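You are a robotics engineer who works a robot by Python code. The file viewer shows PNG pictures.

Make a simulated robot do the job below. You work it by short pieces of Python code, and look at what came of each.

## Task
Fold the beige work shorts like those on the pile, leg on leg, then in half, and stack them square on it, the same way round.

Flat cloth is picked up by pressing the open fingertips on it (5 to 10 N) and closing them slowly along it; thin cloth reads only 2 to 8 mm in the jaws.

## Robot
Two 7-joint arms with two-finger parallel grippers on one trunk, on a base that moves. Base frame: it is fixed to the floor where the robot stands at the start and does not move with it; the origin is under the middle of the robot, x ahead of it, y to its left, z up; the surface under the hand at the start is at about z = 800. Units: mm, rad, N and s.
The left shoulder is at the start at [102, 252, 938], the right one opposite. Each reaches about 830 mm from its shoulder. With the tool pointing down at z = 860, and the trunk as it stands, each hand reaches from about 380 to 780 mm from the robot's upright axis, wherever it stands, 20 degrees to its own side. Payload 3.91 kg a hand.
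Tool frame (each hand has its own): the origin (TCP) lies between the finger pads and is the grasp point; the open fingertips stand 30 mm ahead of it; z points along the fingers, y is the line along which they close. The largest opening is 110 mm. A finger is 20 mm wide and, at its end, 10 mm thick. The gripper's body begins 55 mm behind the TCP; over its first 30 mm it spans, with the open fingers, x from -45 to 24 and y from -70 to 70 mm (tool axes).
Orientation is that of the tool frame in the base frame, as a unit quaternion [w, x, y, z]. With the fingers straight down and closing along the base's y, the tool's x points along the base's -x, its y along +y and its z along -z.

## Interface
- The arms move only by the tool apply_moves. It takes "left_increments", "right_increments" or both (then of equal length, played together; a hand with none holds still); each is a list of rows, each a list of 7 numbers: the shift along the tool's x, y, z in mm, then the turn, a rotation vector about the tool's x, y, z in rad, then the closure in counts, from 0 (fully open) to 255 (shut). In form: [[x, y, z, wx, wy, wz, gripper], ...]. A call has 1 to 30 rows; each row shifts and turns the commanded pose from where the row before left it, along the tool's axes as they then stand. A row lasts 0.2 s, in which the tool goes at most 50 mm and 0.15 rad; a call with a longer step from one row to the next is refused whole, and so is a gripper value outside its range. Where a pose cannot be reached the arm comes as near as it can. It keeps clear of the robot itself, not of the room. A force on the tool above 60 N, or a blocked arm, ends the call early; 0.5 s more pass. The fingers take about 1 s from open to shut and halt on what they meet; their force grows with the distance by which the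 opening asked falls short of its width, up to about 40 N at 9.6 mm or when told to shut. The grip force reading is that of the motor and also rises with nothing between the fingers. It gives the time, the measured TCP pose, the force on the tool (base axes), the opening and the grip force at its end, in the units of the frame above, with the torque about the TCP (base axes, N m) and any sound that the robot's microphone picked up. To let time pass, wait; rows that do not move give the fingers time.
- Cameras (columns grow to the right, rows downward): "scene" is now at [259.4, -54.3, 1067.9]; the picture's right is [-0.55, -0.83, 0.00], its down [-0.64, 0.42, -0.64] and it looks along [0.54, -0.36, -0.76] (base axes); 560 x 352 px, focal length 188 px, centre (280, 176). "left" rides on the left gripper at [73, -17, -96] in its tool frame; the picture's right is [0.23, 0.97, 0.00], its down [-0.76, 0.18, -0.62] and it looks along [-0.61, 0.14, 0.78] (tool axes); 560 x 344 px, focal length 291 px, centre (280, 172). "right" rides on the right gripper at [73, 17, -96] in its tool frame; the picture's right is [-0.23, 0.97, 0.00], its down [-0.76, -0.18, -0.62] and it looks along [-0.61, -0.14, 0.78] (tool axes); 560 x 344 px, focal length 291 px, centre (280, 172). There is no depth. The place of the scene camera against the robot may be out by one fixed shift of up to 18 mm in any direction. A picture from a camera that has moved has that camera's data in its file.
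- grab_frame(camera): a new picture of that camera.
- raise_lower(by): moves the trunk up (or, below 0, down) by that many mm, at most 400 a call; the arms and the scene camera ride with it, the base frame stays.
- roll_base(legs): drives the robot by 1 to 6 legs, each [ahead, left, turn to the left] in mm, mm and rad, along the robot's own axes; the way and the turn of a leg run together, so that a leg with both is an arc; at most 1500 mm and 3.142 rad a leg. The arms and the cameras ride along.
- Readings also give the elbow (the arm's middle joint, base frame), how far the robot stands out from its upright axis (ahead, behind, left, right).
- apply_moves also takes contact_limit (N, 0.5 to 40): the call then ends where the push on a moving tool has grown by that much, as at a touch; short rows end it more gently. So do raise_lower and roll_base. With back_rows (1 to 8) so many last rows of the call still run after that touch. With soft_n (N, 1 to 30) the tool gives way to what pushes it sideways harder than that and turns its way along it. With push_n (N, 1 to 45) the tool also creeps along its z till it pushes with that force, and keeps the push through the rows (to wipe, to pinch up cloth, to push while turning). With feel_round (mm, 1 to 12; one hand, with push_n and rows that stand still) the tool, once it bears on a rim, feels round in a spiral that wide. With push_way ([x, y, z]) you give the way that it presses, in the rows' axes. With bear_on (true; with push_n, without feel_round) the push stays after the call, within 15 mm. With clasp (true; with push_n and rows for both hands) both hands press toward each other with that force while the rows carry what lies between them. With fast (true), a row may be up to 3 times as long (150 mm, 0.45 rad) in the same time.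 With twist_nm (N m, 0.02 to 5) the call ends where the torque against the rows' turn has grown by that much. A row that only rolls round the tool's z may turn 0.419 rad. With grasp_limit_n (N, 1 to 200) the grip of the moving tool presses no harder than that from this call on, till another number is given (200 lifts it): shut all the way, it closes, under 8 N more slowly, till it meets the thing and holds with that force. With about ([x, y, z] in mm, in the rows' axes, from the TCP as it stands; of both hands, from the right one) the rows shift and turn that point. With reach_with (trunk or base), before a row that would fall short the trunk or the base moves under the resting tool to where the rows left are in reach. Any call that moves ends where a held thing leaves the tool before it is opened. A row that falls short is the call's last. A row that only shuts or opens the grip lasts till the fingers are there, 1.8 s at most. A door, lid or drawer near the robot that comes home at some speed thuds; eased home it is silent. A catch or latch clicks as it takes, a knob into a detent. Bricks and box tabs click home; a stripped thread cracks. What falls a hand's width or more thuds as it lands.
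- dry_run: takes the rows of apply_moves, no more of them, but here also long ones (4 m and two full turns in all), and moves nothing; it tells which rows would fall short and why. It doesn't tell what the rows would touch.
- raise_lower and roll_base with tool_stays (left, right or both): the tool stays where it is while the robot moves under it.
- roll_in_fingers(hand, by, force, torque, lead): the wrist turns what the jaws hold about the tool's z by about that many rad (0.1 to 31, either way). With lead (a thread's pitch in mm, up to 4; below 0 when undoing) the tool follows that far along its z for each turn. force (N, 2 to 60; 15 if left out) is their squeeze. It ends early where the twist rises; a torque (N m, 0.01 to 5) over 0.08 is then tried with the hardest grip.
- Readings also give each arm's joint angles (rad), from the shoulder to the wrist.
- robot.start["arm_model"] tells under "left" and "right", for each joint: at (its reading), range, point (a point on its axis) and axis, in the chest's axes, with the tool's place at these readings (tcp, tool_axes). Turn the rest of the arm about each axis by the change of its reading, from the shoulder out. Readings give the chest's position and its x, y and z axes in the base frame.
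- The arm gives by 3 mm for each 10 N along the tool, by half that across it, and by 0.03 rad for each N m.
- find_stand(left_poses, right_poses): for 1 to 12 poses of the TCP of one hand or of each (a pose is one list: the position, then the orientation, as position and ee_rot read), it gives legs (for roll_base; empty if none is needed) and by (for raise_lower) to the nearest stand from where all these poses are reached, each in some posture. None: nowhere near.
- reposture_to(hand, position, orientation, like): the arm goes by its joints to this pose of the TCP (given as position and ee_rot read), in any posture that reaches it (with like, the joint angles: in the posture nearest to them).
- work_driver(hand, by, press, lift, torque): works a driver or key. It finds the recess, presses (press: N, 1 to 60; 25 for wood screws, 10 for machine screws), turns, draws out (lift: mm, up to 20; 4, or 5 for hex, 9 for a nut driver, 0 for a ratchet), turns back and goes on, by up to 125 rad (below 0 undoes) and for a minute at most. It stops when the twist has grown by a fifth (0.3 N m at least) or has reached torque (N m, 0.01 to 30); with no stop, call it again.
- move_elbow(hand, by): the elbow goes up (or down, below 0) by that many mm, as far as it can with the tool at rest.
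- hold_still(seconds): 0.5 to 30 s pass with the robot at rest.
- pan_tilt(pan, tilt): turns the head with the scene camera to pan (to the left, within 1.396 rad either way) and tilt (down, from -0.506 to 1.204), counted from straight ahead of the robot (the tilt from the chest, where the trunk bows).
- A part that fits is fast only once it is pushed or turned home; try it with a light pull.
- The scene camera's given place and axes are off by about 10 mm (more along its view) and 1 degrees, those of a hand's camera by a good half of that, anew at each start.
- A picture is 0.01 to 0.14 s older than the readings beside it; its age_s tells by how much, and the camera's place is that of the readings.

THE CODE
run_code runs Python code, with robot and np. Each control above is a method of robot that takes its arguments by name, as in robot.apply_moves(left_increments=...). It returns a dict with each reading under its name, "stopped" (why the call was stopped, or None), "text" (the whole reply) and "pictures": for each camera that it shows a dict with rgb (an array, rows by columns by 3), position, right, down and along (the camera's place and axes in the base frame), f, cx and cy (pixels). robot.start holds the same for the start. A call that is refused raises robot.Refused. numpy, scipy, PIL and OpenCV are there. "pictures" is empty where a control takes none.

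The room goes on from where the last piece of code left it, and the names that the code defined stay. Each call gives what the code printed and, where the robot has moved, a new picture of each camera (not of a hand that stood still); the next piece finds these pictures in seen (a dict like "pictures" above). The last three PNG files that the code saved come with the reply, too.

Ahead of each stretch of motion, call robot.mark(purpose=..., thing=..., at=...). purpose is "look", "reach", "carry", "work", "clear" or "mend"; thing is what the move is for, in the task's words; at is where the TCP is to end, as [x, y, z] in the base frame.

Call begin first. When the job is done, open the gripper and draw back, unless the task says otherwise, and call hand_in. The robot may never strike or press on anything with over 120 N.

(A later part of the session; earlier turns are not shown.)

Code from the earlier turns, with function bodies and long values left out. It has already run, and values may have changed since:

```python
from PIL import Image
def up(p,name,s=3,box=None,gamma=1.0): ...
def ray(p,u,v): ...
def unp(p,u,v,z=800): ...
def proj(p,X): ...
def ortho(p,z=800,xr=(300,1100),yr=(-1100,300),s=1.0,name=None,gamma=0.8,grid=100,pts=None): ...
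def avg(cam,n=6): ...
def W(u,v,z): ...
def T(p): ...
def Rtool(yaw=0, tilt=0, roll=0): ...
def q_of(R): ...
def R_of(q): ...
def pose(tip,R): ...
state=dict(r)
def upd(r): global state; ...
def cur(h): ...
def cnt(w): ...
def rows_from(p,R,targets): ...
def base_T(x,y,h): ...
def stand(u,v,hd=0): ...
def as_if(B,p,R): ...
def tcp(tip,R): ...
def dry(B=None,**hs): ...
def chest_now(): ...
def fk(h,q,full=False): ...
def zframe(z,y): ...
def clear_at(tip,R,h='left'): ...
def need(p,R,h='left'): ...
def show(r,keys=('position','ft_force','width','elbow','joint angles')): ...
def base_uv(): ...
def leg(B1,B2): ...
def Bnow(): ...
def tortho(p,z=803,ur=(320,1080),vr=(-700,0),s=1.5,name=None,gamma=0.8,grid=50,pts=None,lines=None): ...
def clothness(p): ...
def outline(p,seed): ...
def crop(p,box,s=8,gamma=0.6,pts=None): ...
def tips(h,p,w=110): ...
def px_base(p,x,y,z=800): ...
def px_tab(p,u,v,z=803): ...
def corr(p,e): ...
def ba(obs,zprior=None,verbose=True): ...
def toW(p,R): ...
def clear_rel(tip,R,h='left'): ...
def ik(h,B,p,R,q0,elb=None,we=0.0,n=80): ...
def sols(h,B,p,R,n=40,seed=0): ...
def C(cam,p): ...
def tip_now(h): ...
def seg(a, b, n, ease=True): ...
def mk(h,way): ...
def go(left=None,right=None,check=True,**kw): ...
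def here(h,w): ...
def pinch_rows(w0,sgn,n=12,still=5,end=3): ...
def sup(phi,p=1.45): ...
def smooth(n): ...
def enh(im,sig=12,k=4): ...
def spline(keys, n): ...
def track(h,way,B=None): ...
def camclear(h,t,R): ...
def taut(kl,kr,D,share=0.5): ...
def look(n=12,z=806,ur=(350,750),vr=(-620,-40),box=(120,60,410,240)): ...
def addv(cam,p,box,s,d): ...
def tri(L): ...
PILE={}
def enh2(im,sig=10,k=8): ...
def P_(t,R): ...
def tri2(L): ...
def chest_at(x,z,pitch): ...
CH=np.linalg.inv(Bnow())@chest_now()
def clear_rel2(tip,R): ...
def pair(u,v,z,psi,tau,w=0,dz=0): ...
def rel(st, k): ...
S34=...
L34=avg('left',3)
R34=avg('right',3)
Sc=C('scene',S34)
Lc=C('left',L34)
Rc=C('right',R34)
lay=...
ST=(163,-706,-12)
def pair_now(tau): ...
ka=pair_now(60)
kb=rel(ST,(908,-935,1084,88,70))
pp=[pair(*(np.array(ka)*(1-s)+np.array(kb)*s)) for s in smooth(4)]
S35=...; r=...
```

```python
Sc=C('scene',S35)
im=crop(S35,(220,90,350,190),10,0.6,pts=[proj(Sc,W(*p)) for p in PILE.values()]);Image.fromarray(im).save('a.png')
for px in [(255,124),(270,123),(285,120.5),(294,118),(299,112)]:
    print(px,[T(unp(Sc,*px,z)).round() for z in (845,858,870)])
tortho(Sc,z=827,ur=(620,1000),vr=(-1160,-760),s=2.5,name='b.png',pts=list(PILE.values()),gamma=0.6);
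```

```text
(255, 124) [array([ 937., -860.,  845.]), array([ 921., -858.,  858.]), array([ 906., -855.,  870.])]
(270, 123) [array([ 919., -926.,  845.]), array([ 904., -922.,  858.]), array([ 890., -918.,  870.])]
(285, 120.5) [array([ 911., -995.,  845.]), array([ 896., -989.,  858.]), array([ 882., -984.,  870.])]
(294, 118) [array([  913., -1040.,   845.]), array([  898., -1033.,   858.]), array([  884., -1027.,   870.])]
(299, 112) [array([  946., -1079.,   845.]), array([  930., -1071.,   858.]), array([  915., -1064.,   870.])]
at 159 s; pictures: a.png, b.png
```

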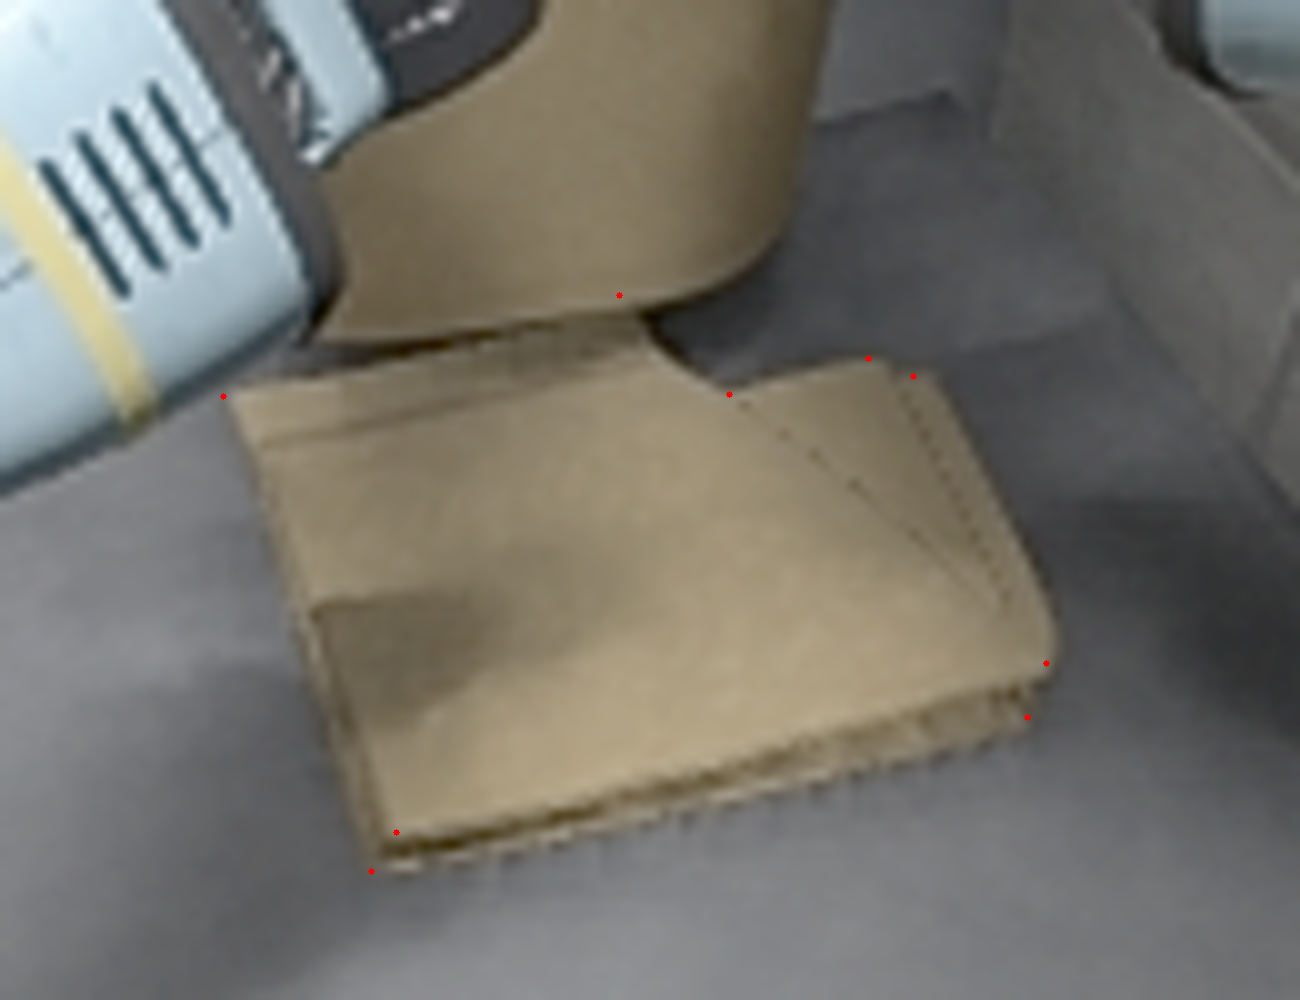

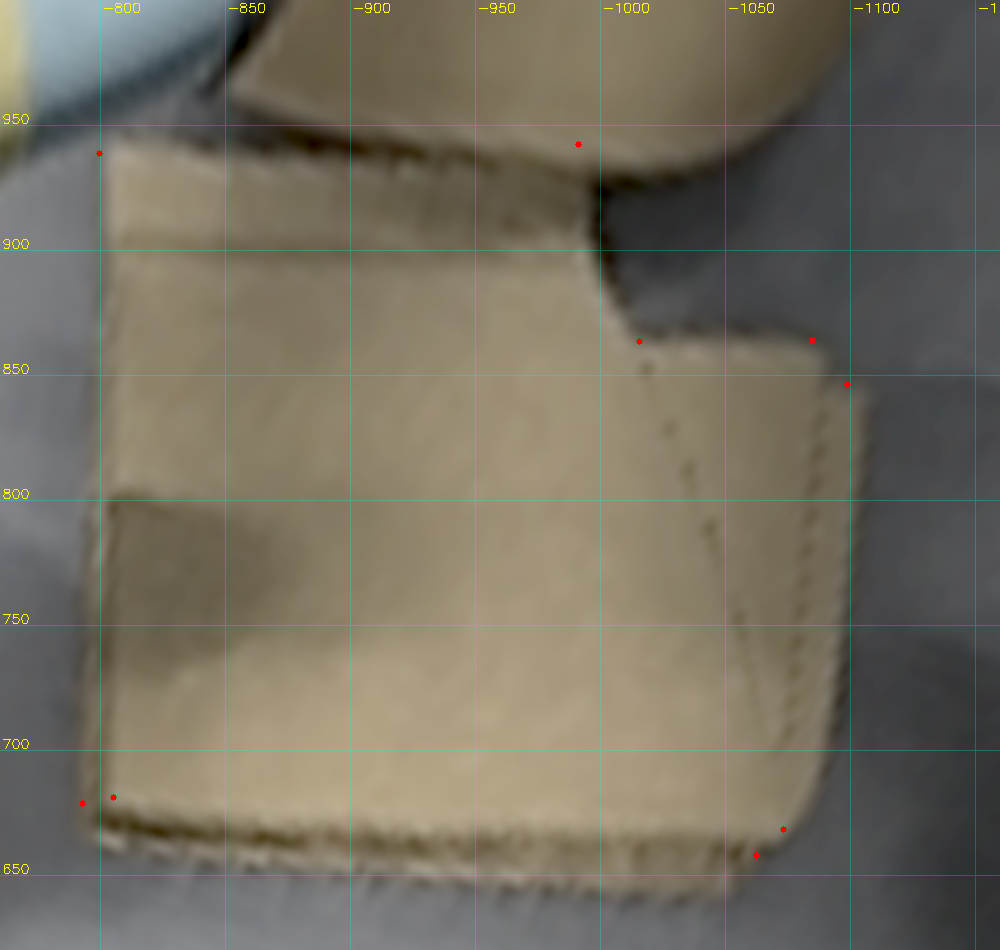

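```python
ka=pair_now(70)
K=np.array([ka,(911,-933.5,1056,88,66),(893,-933,1044,88,59),(873,-932.5,1032,88,52),(864,-932,1005,88,48),(858,-932,982,88,46)])
ks=spline(K,14);pp=[pair(*k) for k in ks]
robot.mark(purpose="carry",thing="folded beige work shorts onto the pile",at=list(tcp(W(*pair(*lay[-1])[1][0]),pair(*lay[-1])[1][1])))
r=go([p[0] for p in pp],[p[1] for p in pp])
if r:
    S36=avg('scene',6);L36=avg('left',3);R36=avg('right',3)
    up(S36,'a.png',7,box=(210,60,400,190),gamma=0.6)
    Image.fromarray(np.vstack([crop(L36,(0,0,560,270),2.5,0.5),crop(R36,(0,0,560,270),2.5,0.5)])).save('b.png')
```

```text
t 162.4 stopped: None base [333.3, -643.6, 0.032]
  left tip(uvz) [ 861.3 -846.2  982. ] F [-0.1, -0.4, -0.1] w 6.9 gf 34.6 elbow [ 515. -596. 1125.] q [1.318, -0.131, -1.023, 0.813, 0.162, -1.215, -0.518]
  right tip(uvz) [  854.8 -1020.1   981. ] F [-1.3, -0.7, -0.6] w 7.5 gf 37.7 elbow [  426. -1111.  1246.] q [1.787, 0.347, -2.063, 1.066, 1.145, -0.545, -0.595]
  ["left joints allow a turn about the tool's z of: [2.793, -2.443]", "right joints allow a turn about the tool's z of: [4.887, -2.618]"]
at 167 s; pictures: scene, right, left, a.png, b.png
```

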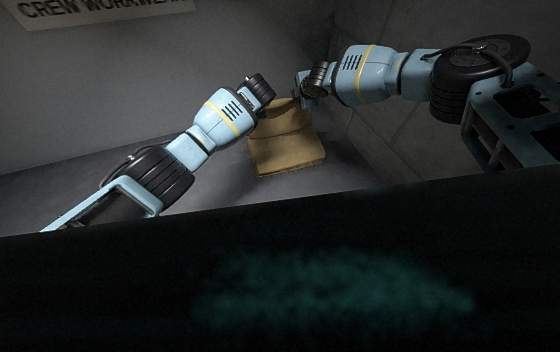

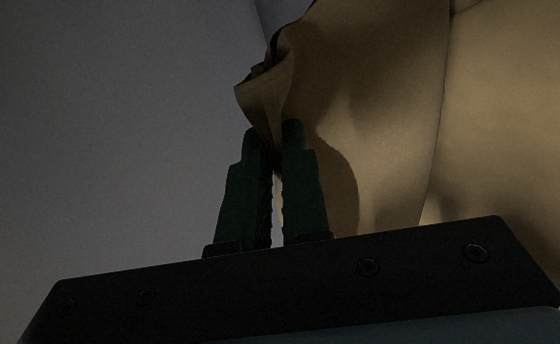

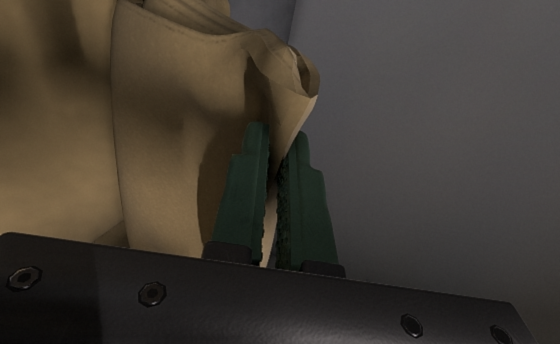

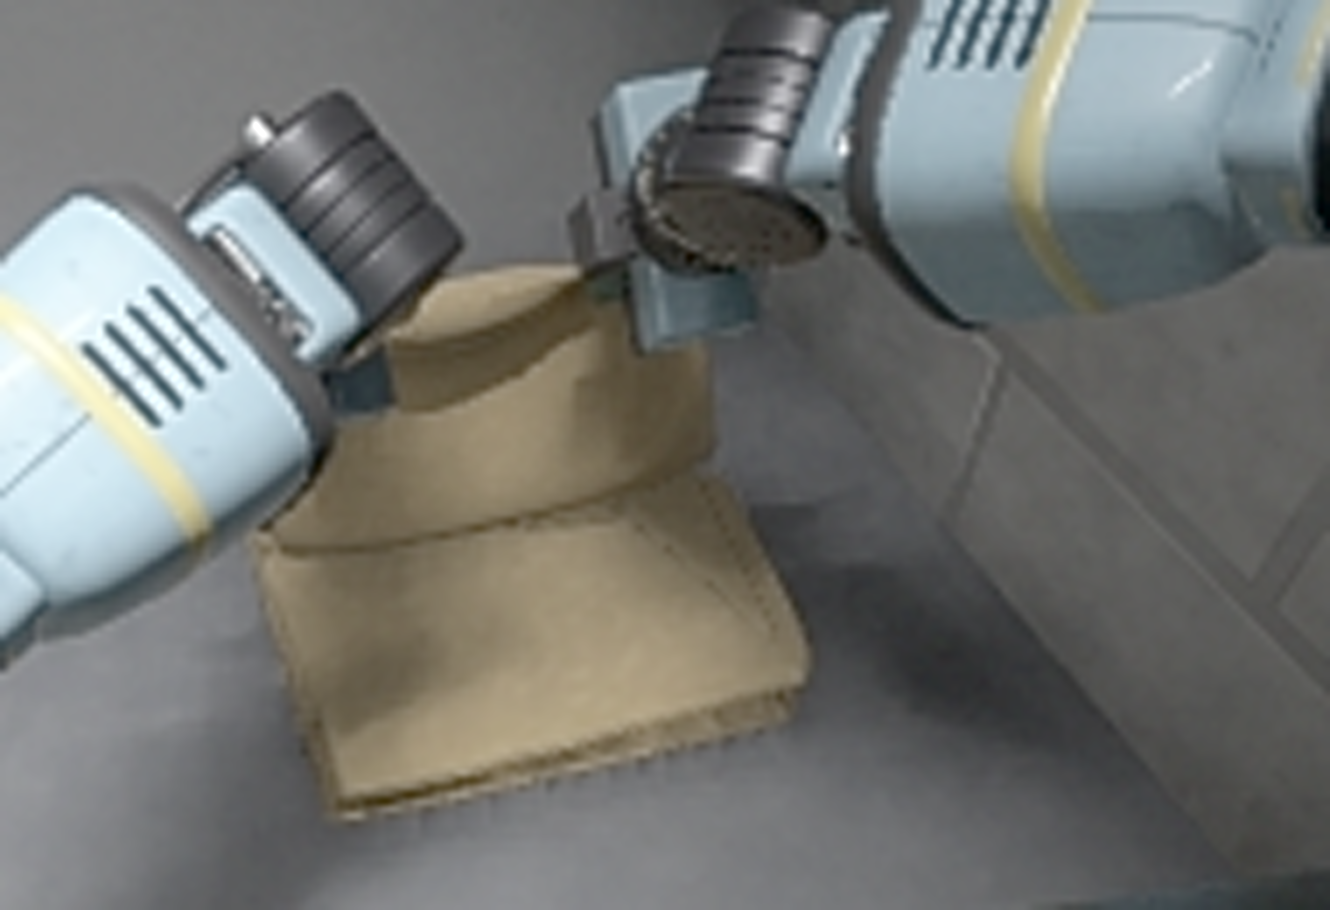

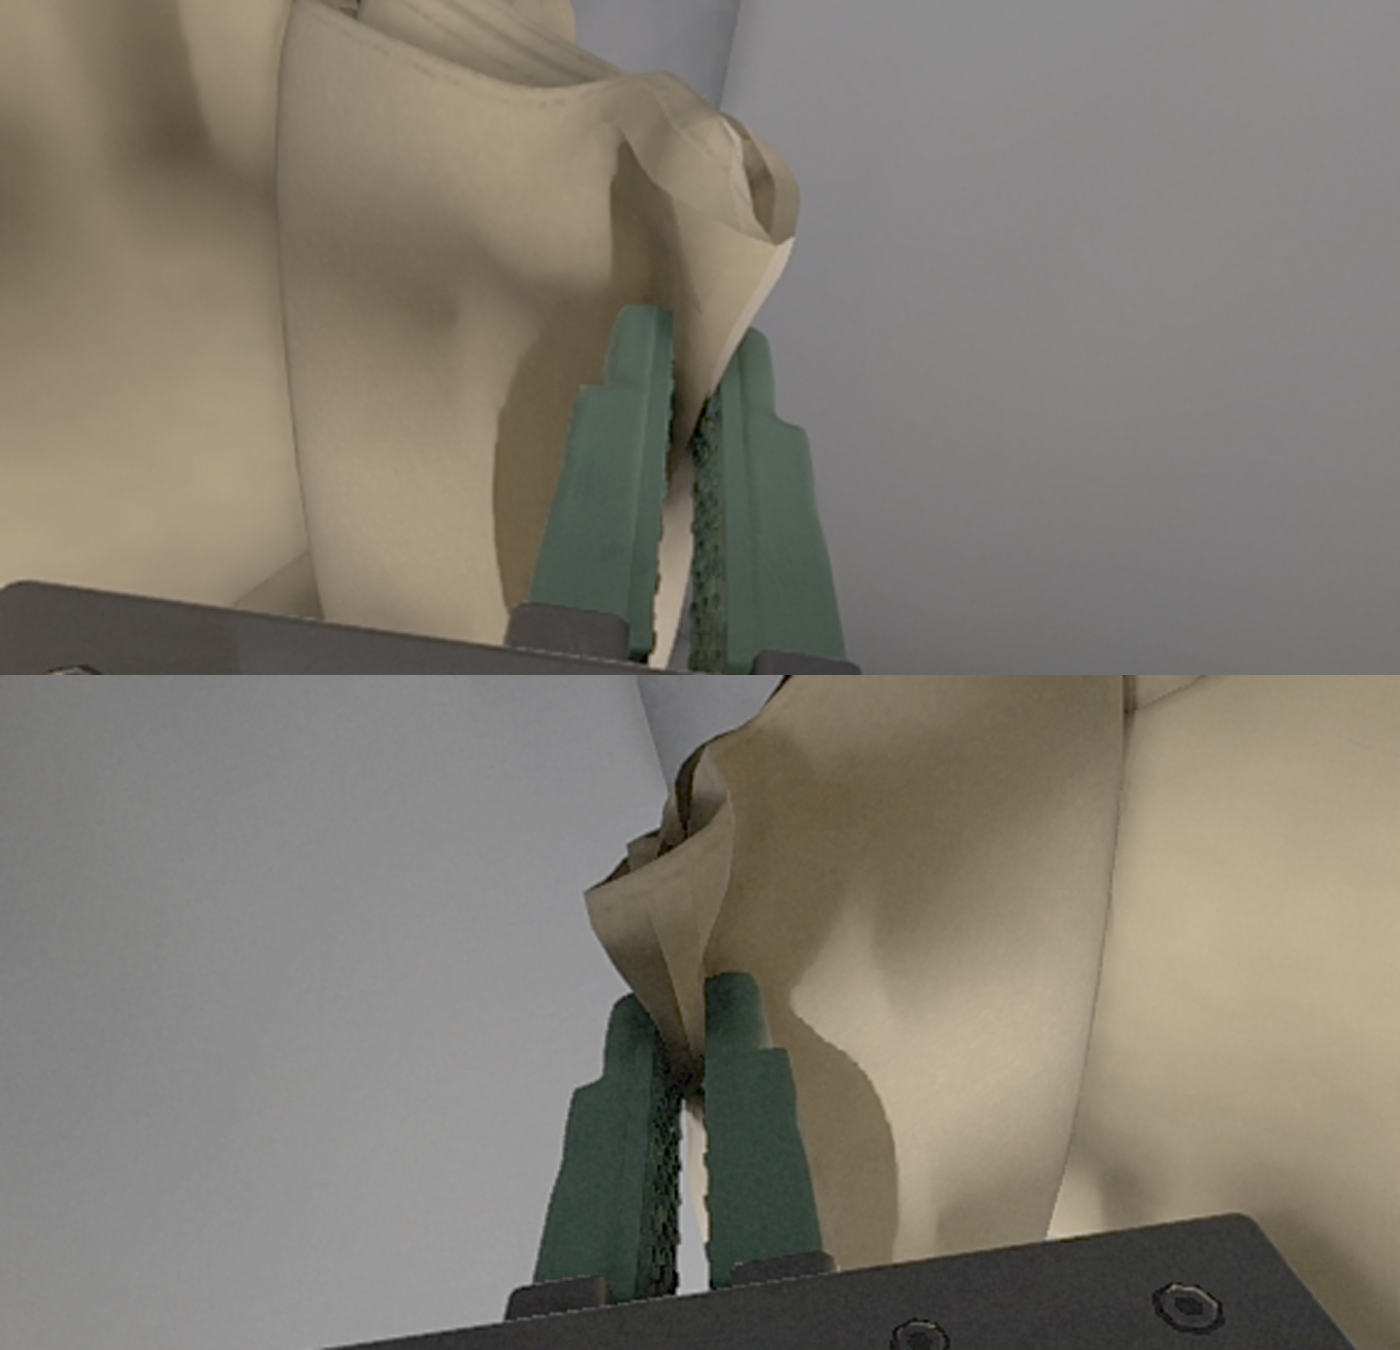

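```python
import inspect
print(tip_now('left'), tip_now('right'))
print(PILE)
ps=avg('scene',4); pl=avg('left',3); pr=avg('right',3)
up(ps,'a.png',2,None,0.8) if False else None
from PIL import Image
Image.fromarray(np.clip(ps['rgb'],0,255).astype(np.uint8)).resize((1120,704),Image.LANCZOS).save('a.png')
Image.fromarray(np.clip(pl['rgb'],0,255).astype(np.uint8)).resize((1120,688),Image.LANCZOS).save('b.png')
Image.fromarray(np.clip(pr['rgb'],0,255).astype(np.uint8)).resize((1120,688),Image.LANCZOS).save('c.png')
```

```text
(array([ 861.297, -846.205,  981.984]), array([[-0.205,  0.676,  0.708],
       [ 0.979,  0.139,  0.15 ],
       [ 0.003,  0.723, -0.691]])) (array([  854.807, -1020.138,   981.034]), array([[ 0.205, -0.68 ,  0.704],
       [-0.979, -0.145,  0.145],
       [ 0.003, -0.718, -0.696]]))
{'wl': array([ 938.728, -799.786,  828.931]), 'wr': array([ 942.215, -991.516,  828.639]), 'notch': array([  863.368, -1015.621,   825.516]), 'hem': array([  863.818, -1084.821,   825.052]), 'hem2': array([  846.273, -1099.145,   824.132]), 'nr': array([  668.136, -1073.228,   828.189]), 'nl': array([ 681.03 , -805.494,  825.308]), 'nl2': array([ 678.465, -793.087,  809.089]), 'nr2': array([  657.828, -1062.754,   810.436])}
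at 167 s; pictures: a.png, b.png, c.png
```

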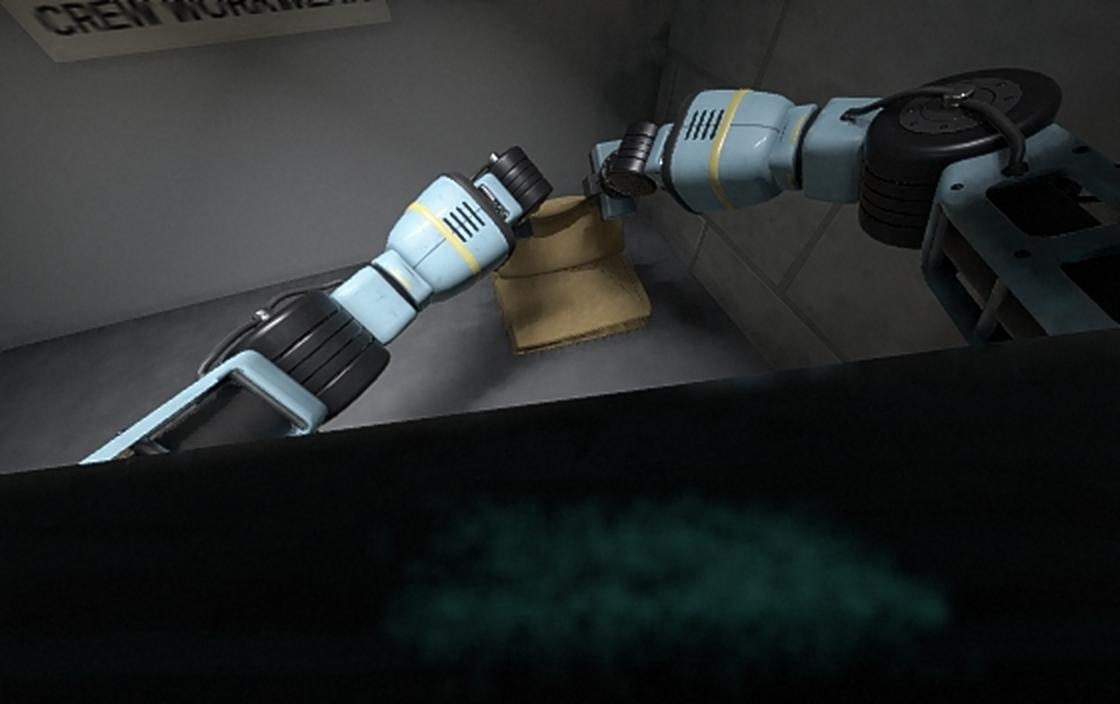

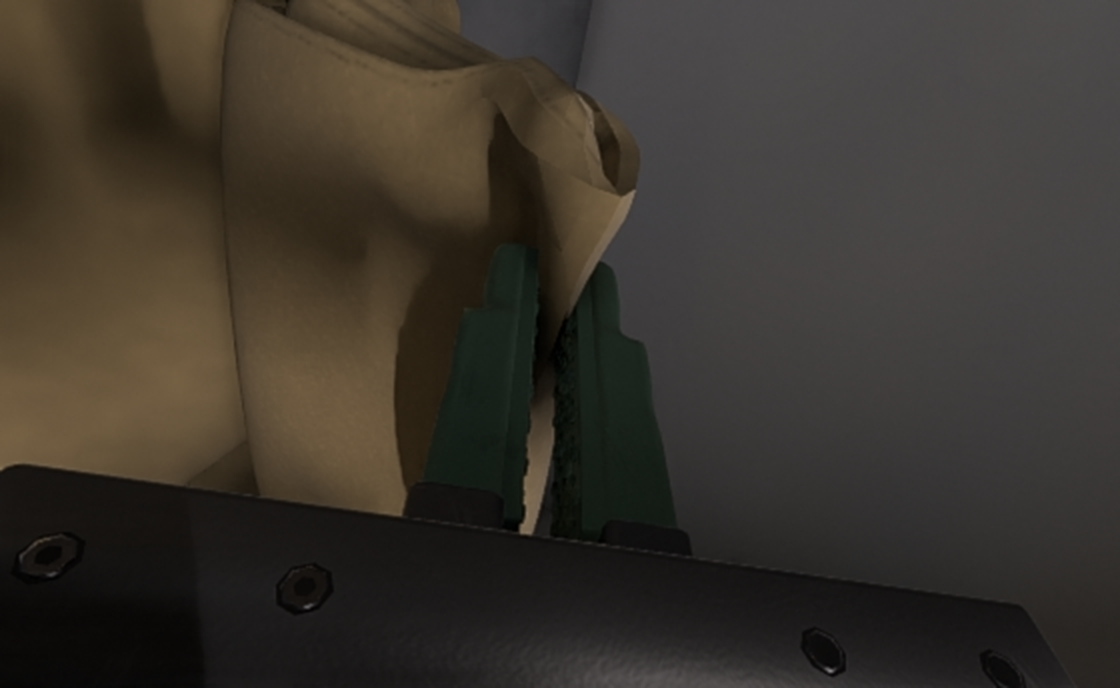

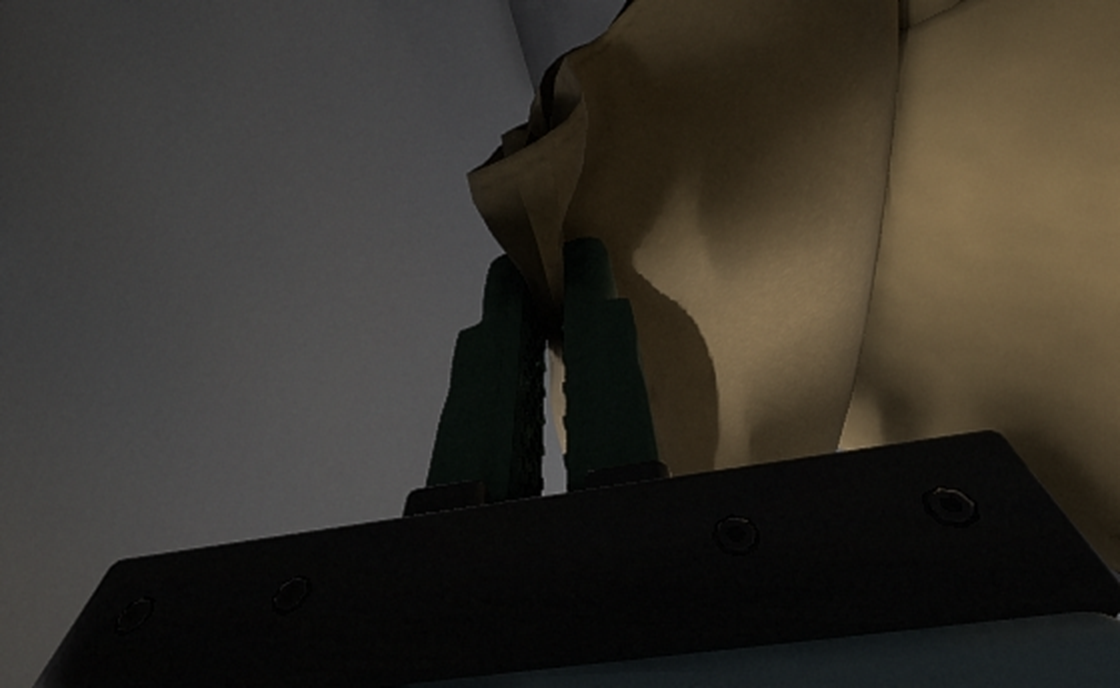

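```python
robot.mark(purpose="carry",thing="folded beige shorts onto the pile",at=list(map(float,W(728,-1017,885))))
K=np.array([pair_now(46),(815,-932,940,88,40),(765,-931,895,88,30),(730,-930,860,88,20)])
pp=[pair(*k) for k in spline(K,11)]
r=go([p[0] for p in pp],[p[1] for p in pp])
S=look(8,836,(620,1000),(-1160,-760),(210,60,400,190))
```

```text
t 169.9 stopped: None base [333.3, -643.7, 0.032]
  left tip(uvz) [ 732.  -844.2  861.9] F [0.0, -0.4, 1.9] w 6.8 gf 34.2 elbow [ 486. -585. 1065.] q [1.105, -0.124, -0.953, 0.963, 0.368, -1.471, -0.562]
  right tip(uvz) [  726.4 -1016.5   860.1] F [-0.8, -1.1, 0.9] w 7.3 gf 36.8 elbow [  412. -1133.  1221.] q [1.714, 0.422, -2.121, 1.241, 1.45, -0.754, -0.782]
  ["left joints allow a turn about the tool's z of: [2.793, -1.745]", "right joints allow a turn about the tool's z of: [3.84, -2.094]"]
at 171 s; pictures: scene, right, left, a.png, b.png
```

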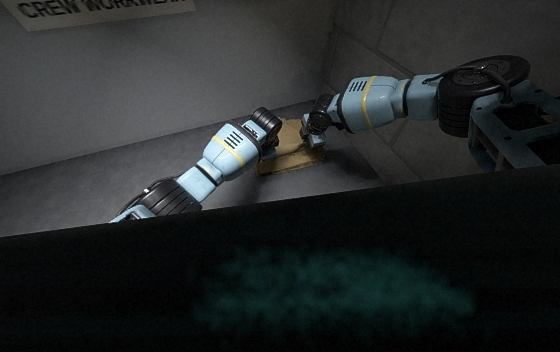

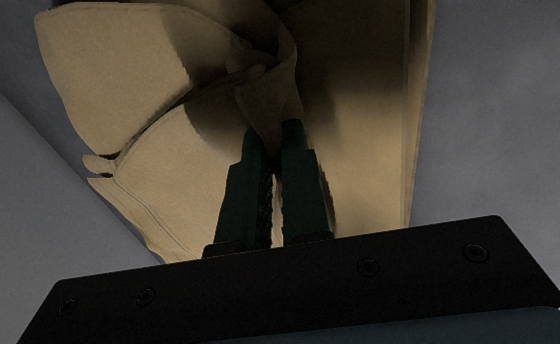

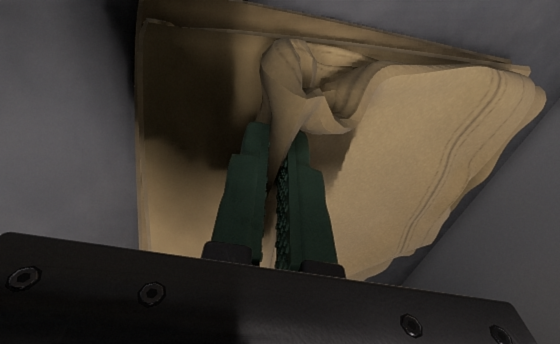

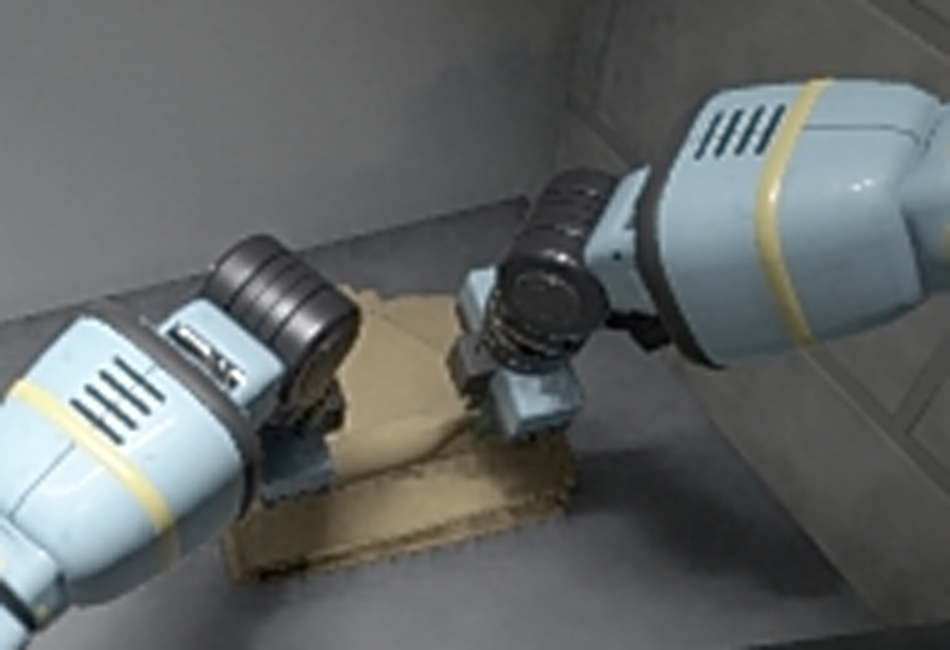

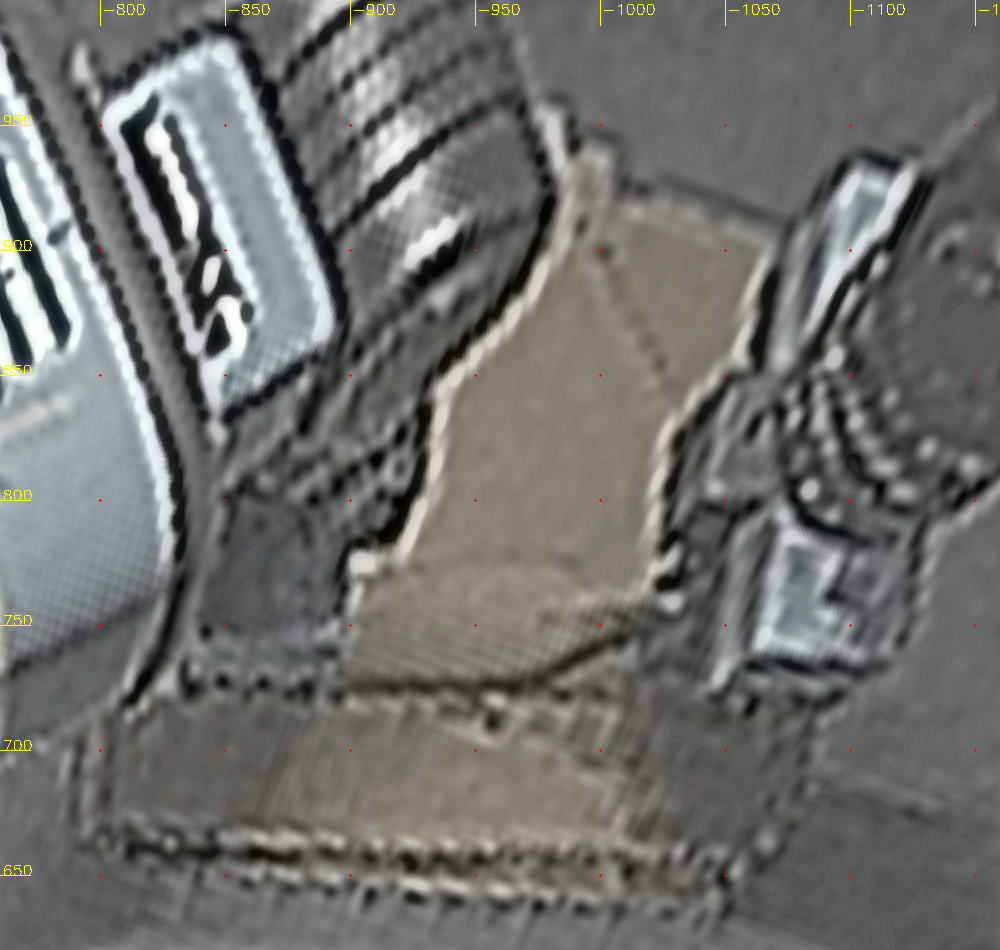

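```python
pl=avg('left',4); pr=avg('right',4)
up(pl,'a.png',2.4,gamma=0.7); up(pr,'b.png',2.4,gamma=0.6)
A=tortho(C('left',pl),z=832,ur=(620,1020),vr=(-1180,-720),s=1.6,grid=50,gamma=0.7)
B=tortho(C('right',pr),z=832,ur=(620,1020),vr=(-1180,-720),s=1.6,grid=50,gamma=0.6)
Image.fromarray(np.hstack([A,B])).save('c.png')
print(T(C('left',pl)['position']),T(C('right',pr)['position']))
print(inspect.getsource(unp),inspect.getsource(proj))
```

```text
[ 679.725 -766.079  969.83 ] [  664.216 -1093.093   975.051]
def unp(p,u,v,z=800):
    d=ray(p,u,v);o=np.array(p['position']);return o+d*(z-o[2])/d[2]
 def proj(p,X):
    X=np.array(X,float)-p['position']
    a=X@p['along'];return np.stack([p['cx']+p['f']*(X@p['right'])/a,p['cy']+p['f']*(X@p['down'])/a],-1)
at 171 s; pictures: a.png, b.png, c.png
```

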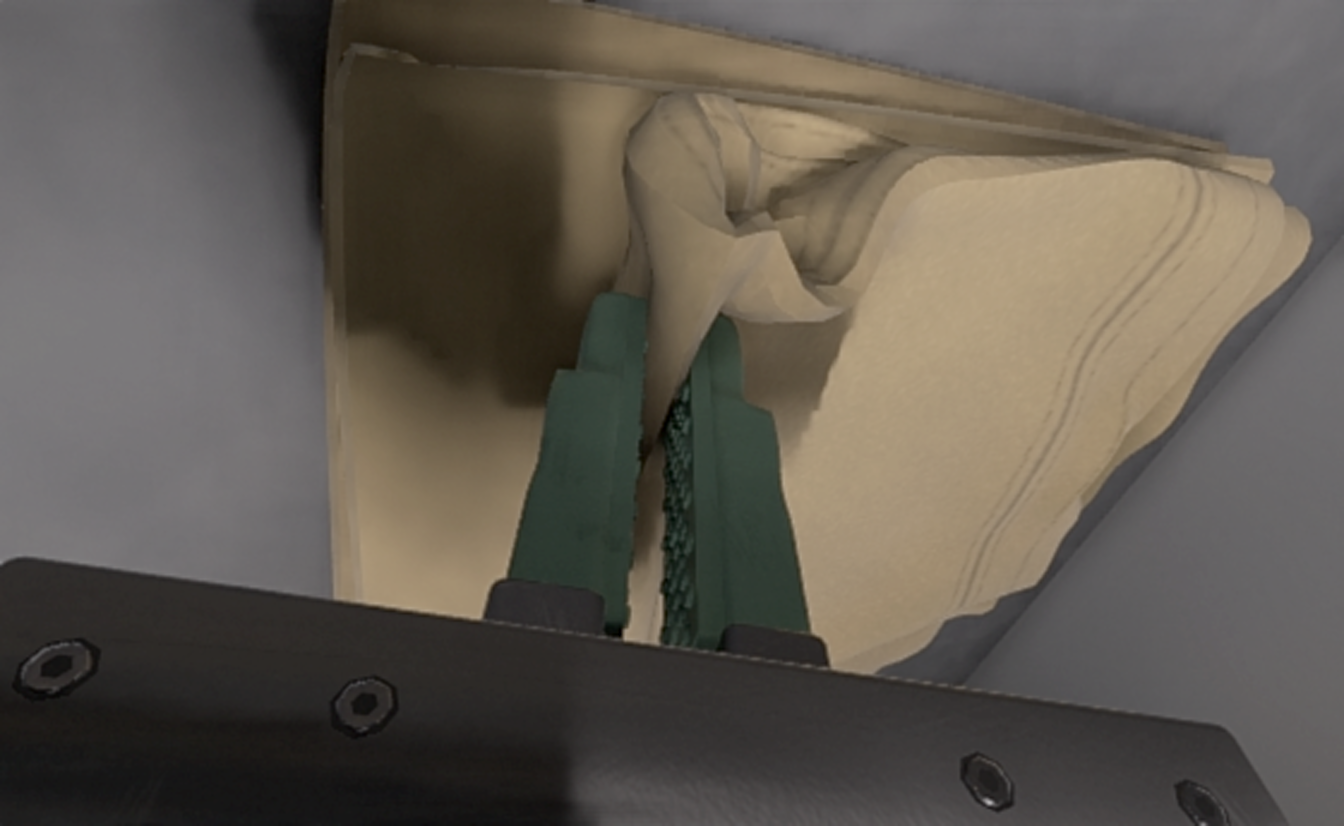

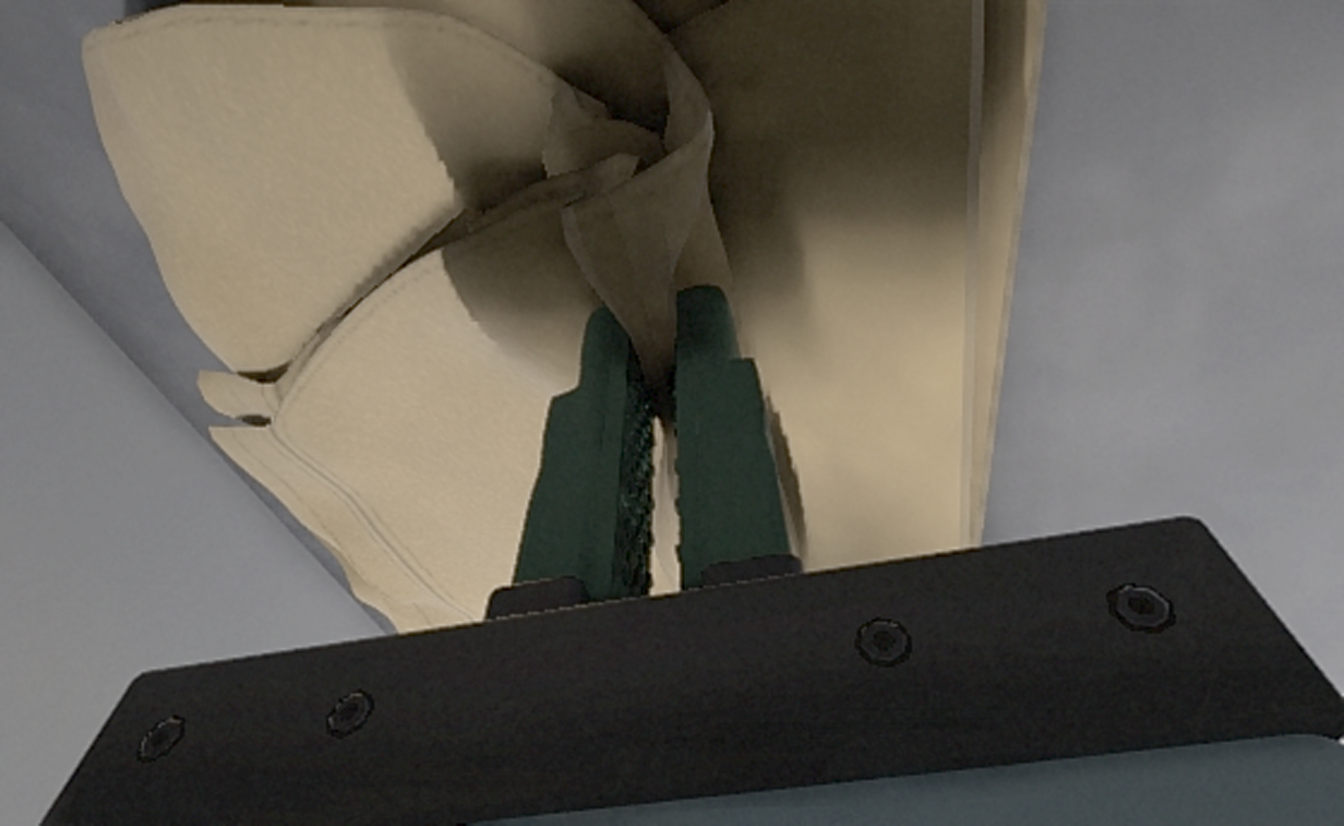

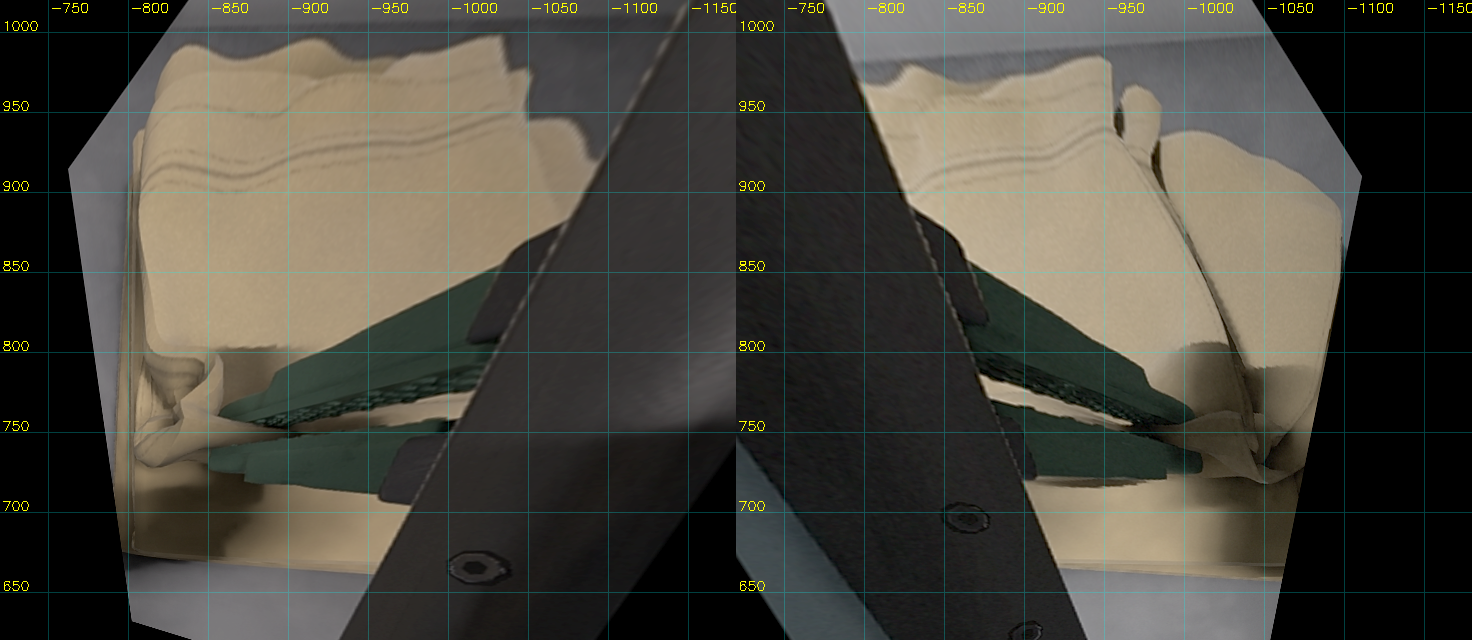

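```python
def tri(pa,xa,pb,xb):
    oa,ob=np.array(pa['position']),np.array(pb['position']);da,db=ray(pa,*xa),ray(pb,*xb)
    t=np.linalg.lstsq(np.stack([da,-db],1),ob-oa,rcond=None)[0];A=oa+da*t[0];B=ob+db*t[1]
    return T((A+B)/2),np.linalg.norm(A-B)
cl,cr=C('left',pl),C('right',pr)
print(tri(cl,(1036/2.4,586/2.4),cr,(210/2.4,430/2.4)))
print(tri(cl,(995/2.4,607/2.4),cr,(200/2.4,375/2.4)))
print(T(unp(cl,1305/2.4,225/2.4,845)),T(unp(cl,1270/2.4,160/2.4,829)),T(unp(cl,350/2.4,47/2.4,826)))
print(T(unp(cr,85/2.4,40/2.4,836)))
```

```text
(array([ 929.173, -975.996,  858.852]), np.float64(6.072014065540863))
(array([ 922.766, -996.563,  853.045]), np.float64(8.217547292911314))
[ 947.598 -817.245  845.   ] [ 937.599 -803.838  829.   ] [ 677.359 -804.258  826.   ]
[  881.862 -1096.822   836.   ]
at 171 s; pictures: none, as the robot has not moved
```

```python
for tau in (10,20,30):
    K=np.array([pair_now(20),(720,-928,850,88,(20+tau)/2),(711,-927,842,88,tau)])
    pp=[pair(*k) for k in spline(K,4)]
    print(tau,track('right',[p[1] for p in pp])[-1],track('left',[p[0] for p in pp])[-1])
    print(robot.dry_run(left_increments=mk('left',[p[0] for p in pp]),right_increments=mk('right',[p[1] for p in pp]))['text'])
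    e=pair(660,-927,900,88,tau)
    print('  retreat',track('right',[p[1] for p in pp]+[e[1]])[-1])
print(base_uv(), state['chest'] if 'chest' in state else [k for k in state])
```

```text
10 (np.True_, array([  422., -1120.,  1208.]), array([  670., -1013.,  1059.]), 966) (np.True_, array([ 490., -592., 1067.]), array([ 676., -839., 1059.]), 966)
every row is in reach
  retreat (np.True_, array([  394., -1166.,  1262.]), array([  619., -1013.,  1117.]), 1024)
20 (np.True_, array([  410., -1142.,  1218.]), array([  633., -1012.,  1049.]), 960) (np.True_, array([ 482., -572., 1044.]), array([ 639., -837., 1049.]), 960)
every row is in reach
  retreat (np.True_, array([  380., -1181.,  1267.]), array([  582., -1012.,  1107.]), 1018)
30 (np.True_, array([  399., -1157.,  1217.]), array([  598., -1010.,  1033.]), 951) (np.True_, array([ 474., -556., 1028.]), array([ 604., -836., 1033.]), 951)
every row is in reach
  retreat (np.True_, array([  366., -1197.,  1257.]), array([  547., -1010.,  1091.]), 1009)
(np.float64(167.67444137028352), np.float64(-705.2119268072282), np.float64(-12.166535055581367)) ['stopped', 'text', 'time', 'left_position', 'left_ee_rot', 'left_ft_force', 'left_torque', 'left_width', 'left_finger_force', 'left_joint angles', 'left_elbow', 'right_position', 'right_ee_rot', 'right_ft_force', 'right_torque', 'right_width', 'right_finger_force', 'right_joint angles', 'right_elbow', 'trunk travel left (down, up)', 'robot x, y, heading', 'stands out', 'chest position', 'chest axes', 'head pan, tilt', 'pictures', "left joints allow a turn about the tool's z of", "right joints allow a turn about the tool's z of", 'stopped in row 7 (left hand)', 'left_mean force', 'right_mean force', 'stopped in row 6 (left hand)', 'stopped in row 9 (left hand)', 'stopped in row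 10 (right hand)', 'stopped in row 6 (right hand)', 'stopped in row 5 (right hand)', 'stopped in row 13 (left hand)']
at 171 s; pictures: scene
```

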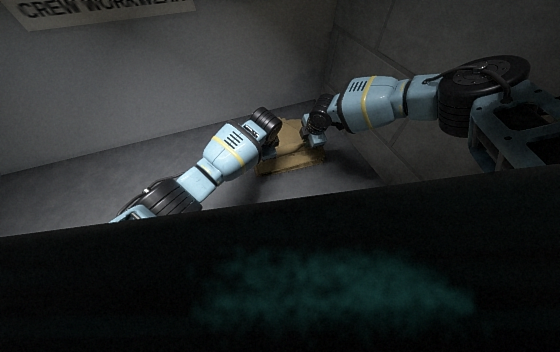

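```python
robot.mark(purpose="carry",thing="folded beige shorts onto the pile",at=list(map(float,tcp(W(708,-1014,843),pair(711,-927,843,88,22)[1][1]))))
K=np.array([pair_now(20),(718,-928,851,88,21),(710,-927,843,88,22)])
pp=[pair(*k) for k in spline(K,4)]
r=go([p[0] for p in pp],[p[1] for p in pp])
pl=avg('left',4); pr=avg('right',4)
up(pl,'a.png',2.4,gamma=0.7); up(pr,'b.png',2.4,gamma=0.6)
A=tortho(C('left',pl),z=845,ur=(620,1020),vr=(-1180,-720),s=1.6,grid=50,gamma=0.7)
B=tortho(C('right',pr),z=845,ur=(620,1020),vr=(-1180,-720),s=1.6,grid=50,gamma=0.6)
Image.fromarray(np.hstack([A,B])).save('c.png')
```

```text
t 172.5 stopped: None base [333.4, -643.6, 0.032]
  left tip(uvz) [ 715.6 -840.3  849. ] F [6.5, 1.3, 13.9] w 7.3 gf 37.3 elbow [ 479. -568. 1047.] q [1.044, -0.073, -1.025, 1.089, 0.319, -1.464, -0.478]
  right tip(uvz) [  707.4 -1014.4   845.2] F [0.2, -1.0, 5.9] w 7.3 gf 37.4 elbow [  405. -1143.  1223.] q [1.719, 0.454, -2.185, 1.349, 1.312, -0.682, -0.616]
  ["left joints allow a turn about the tool's z of: [2.793, -1.745]", "right joints allow a turn about the tool's z of: [3.84, -2.443]"]
at 172 s; pictures: scene, right, left, a.png, b.png, c.png
```

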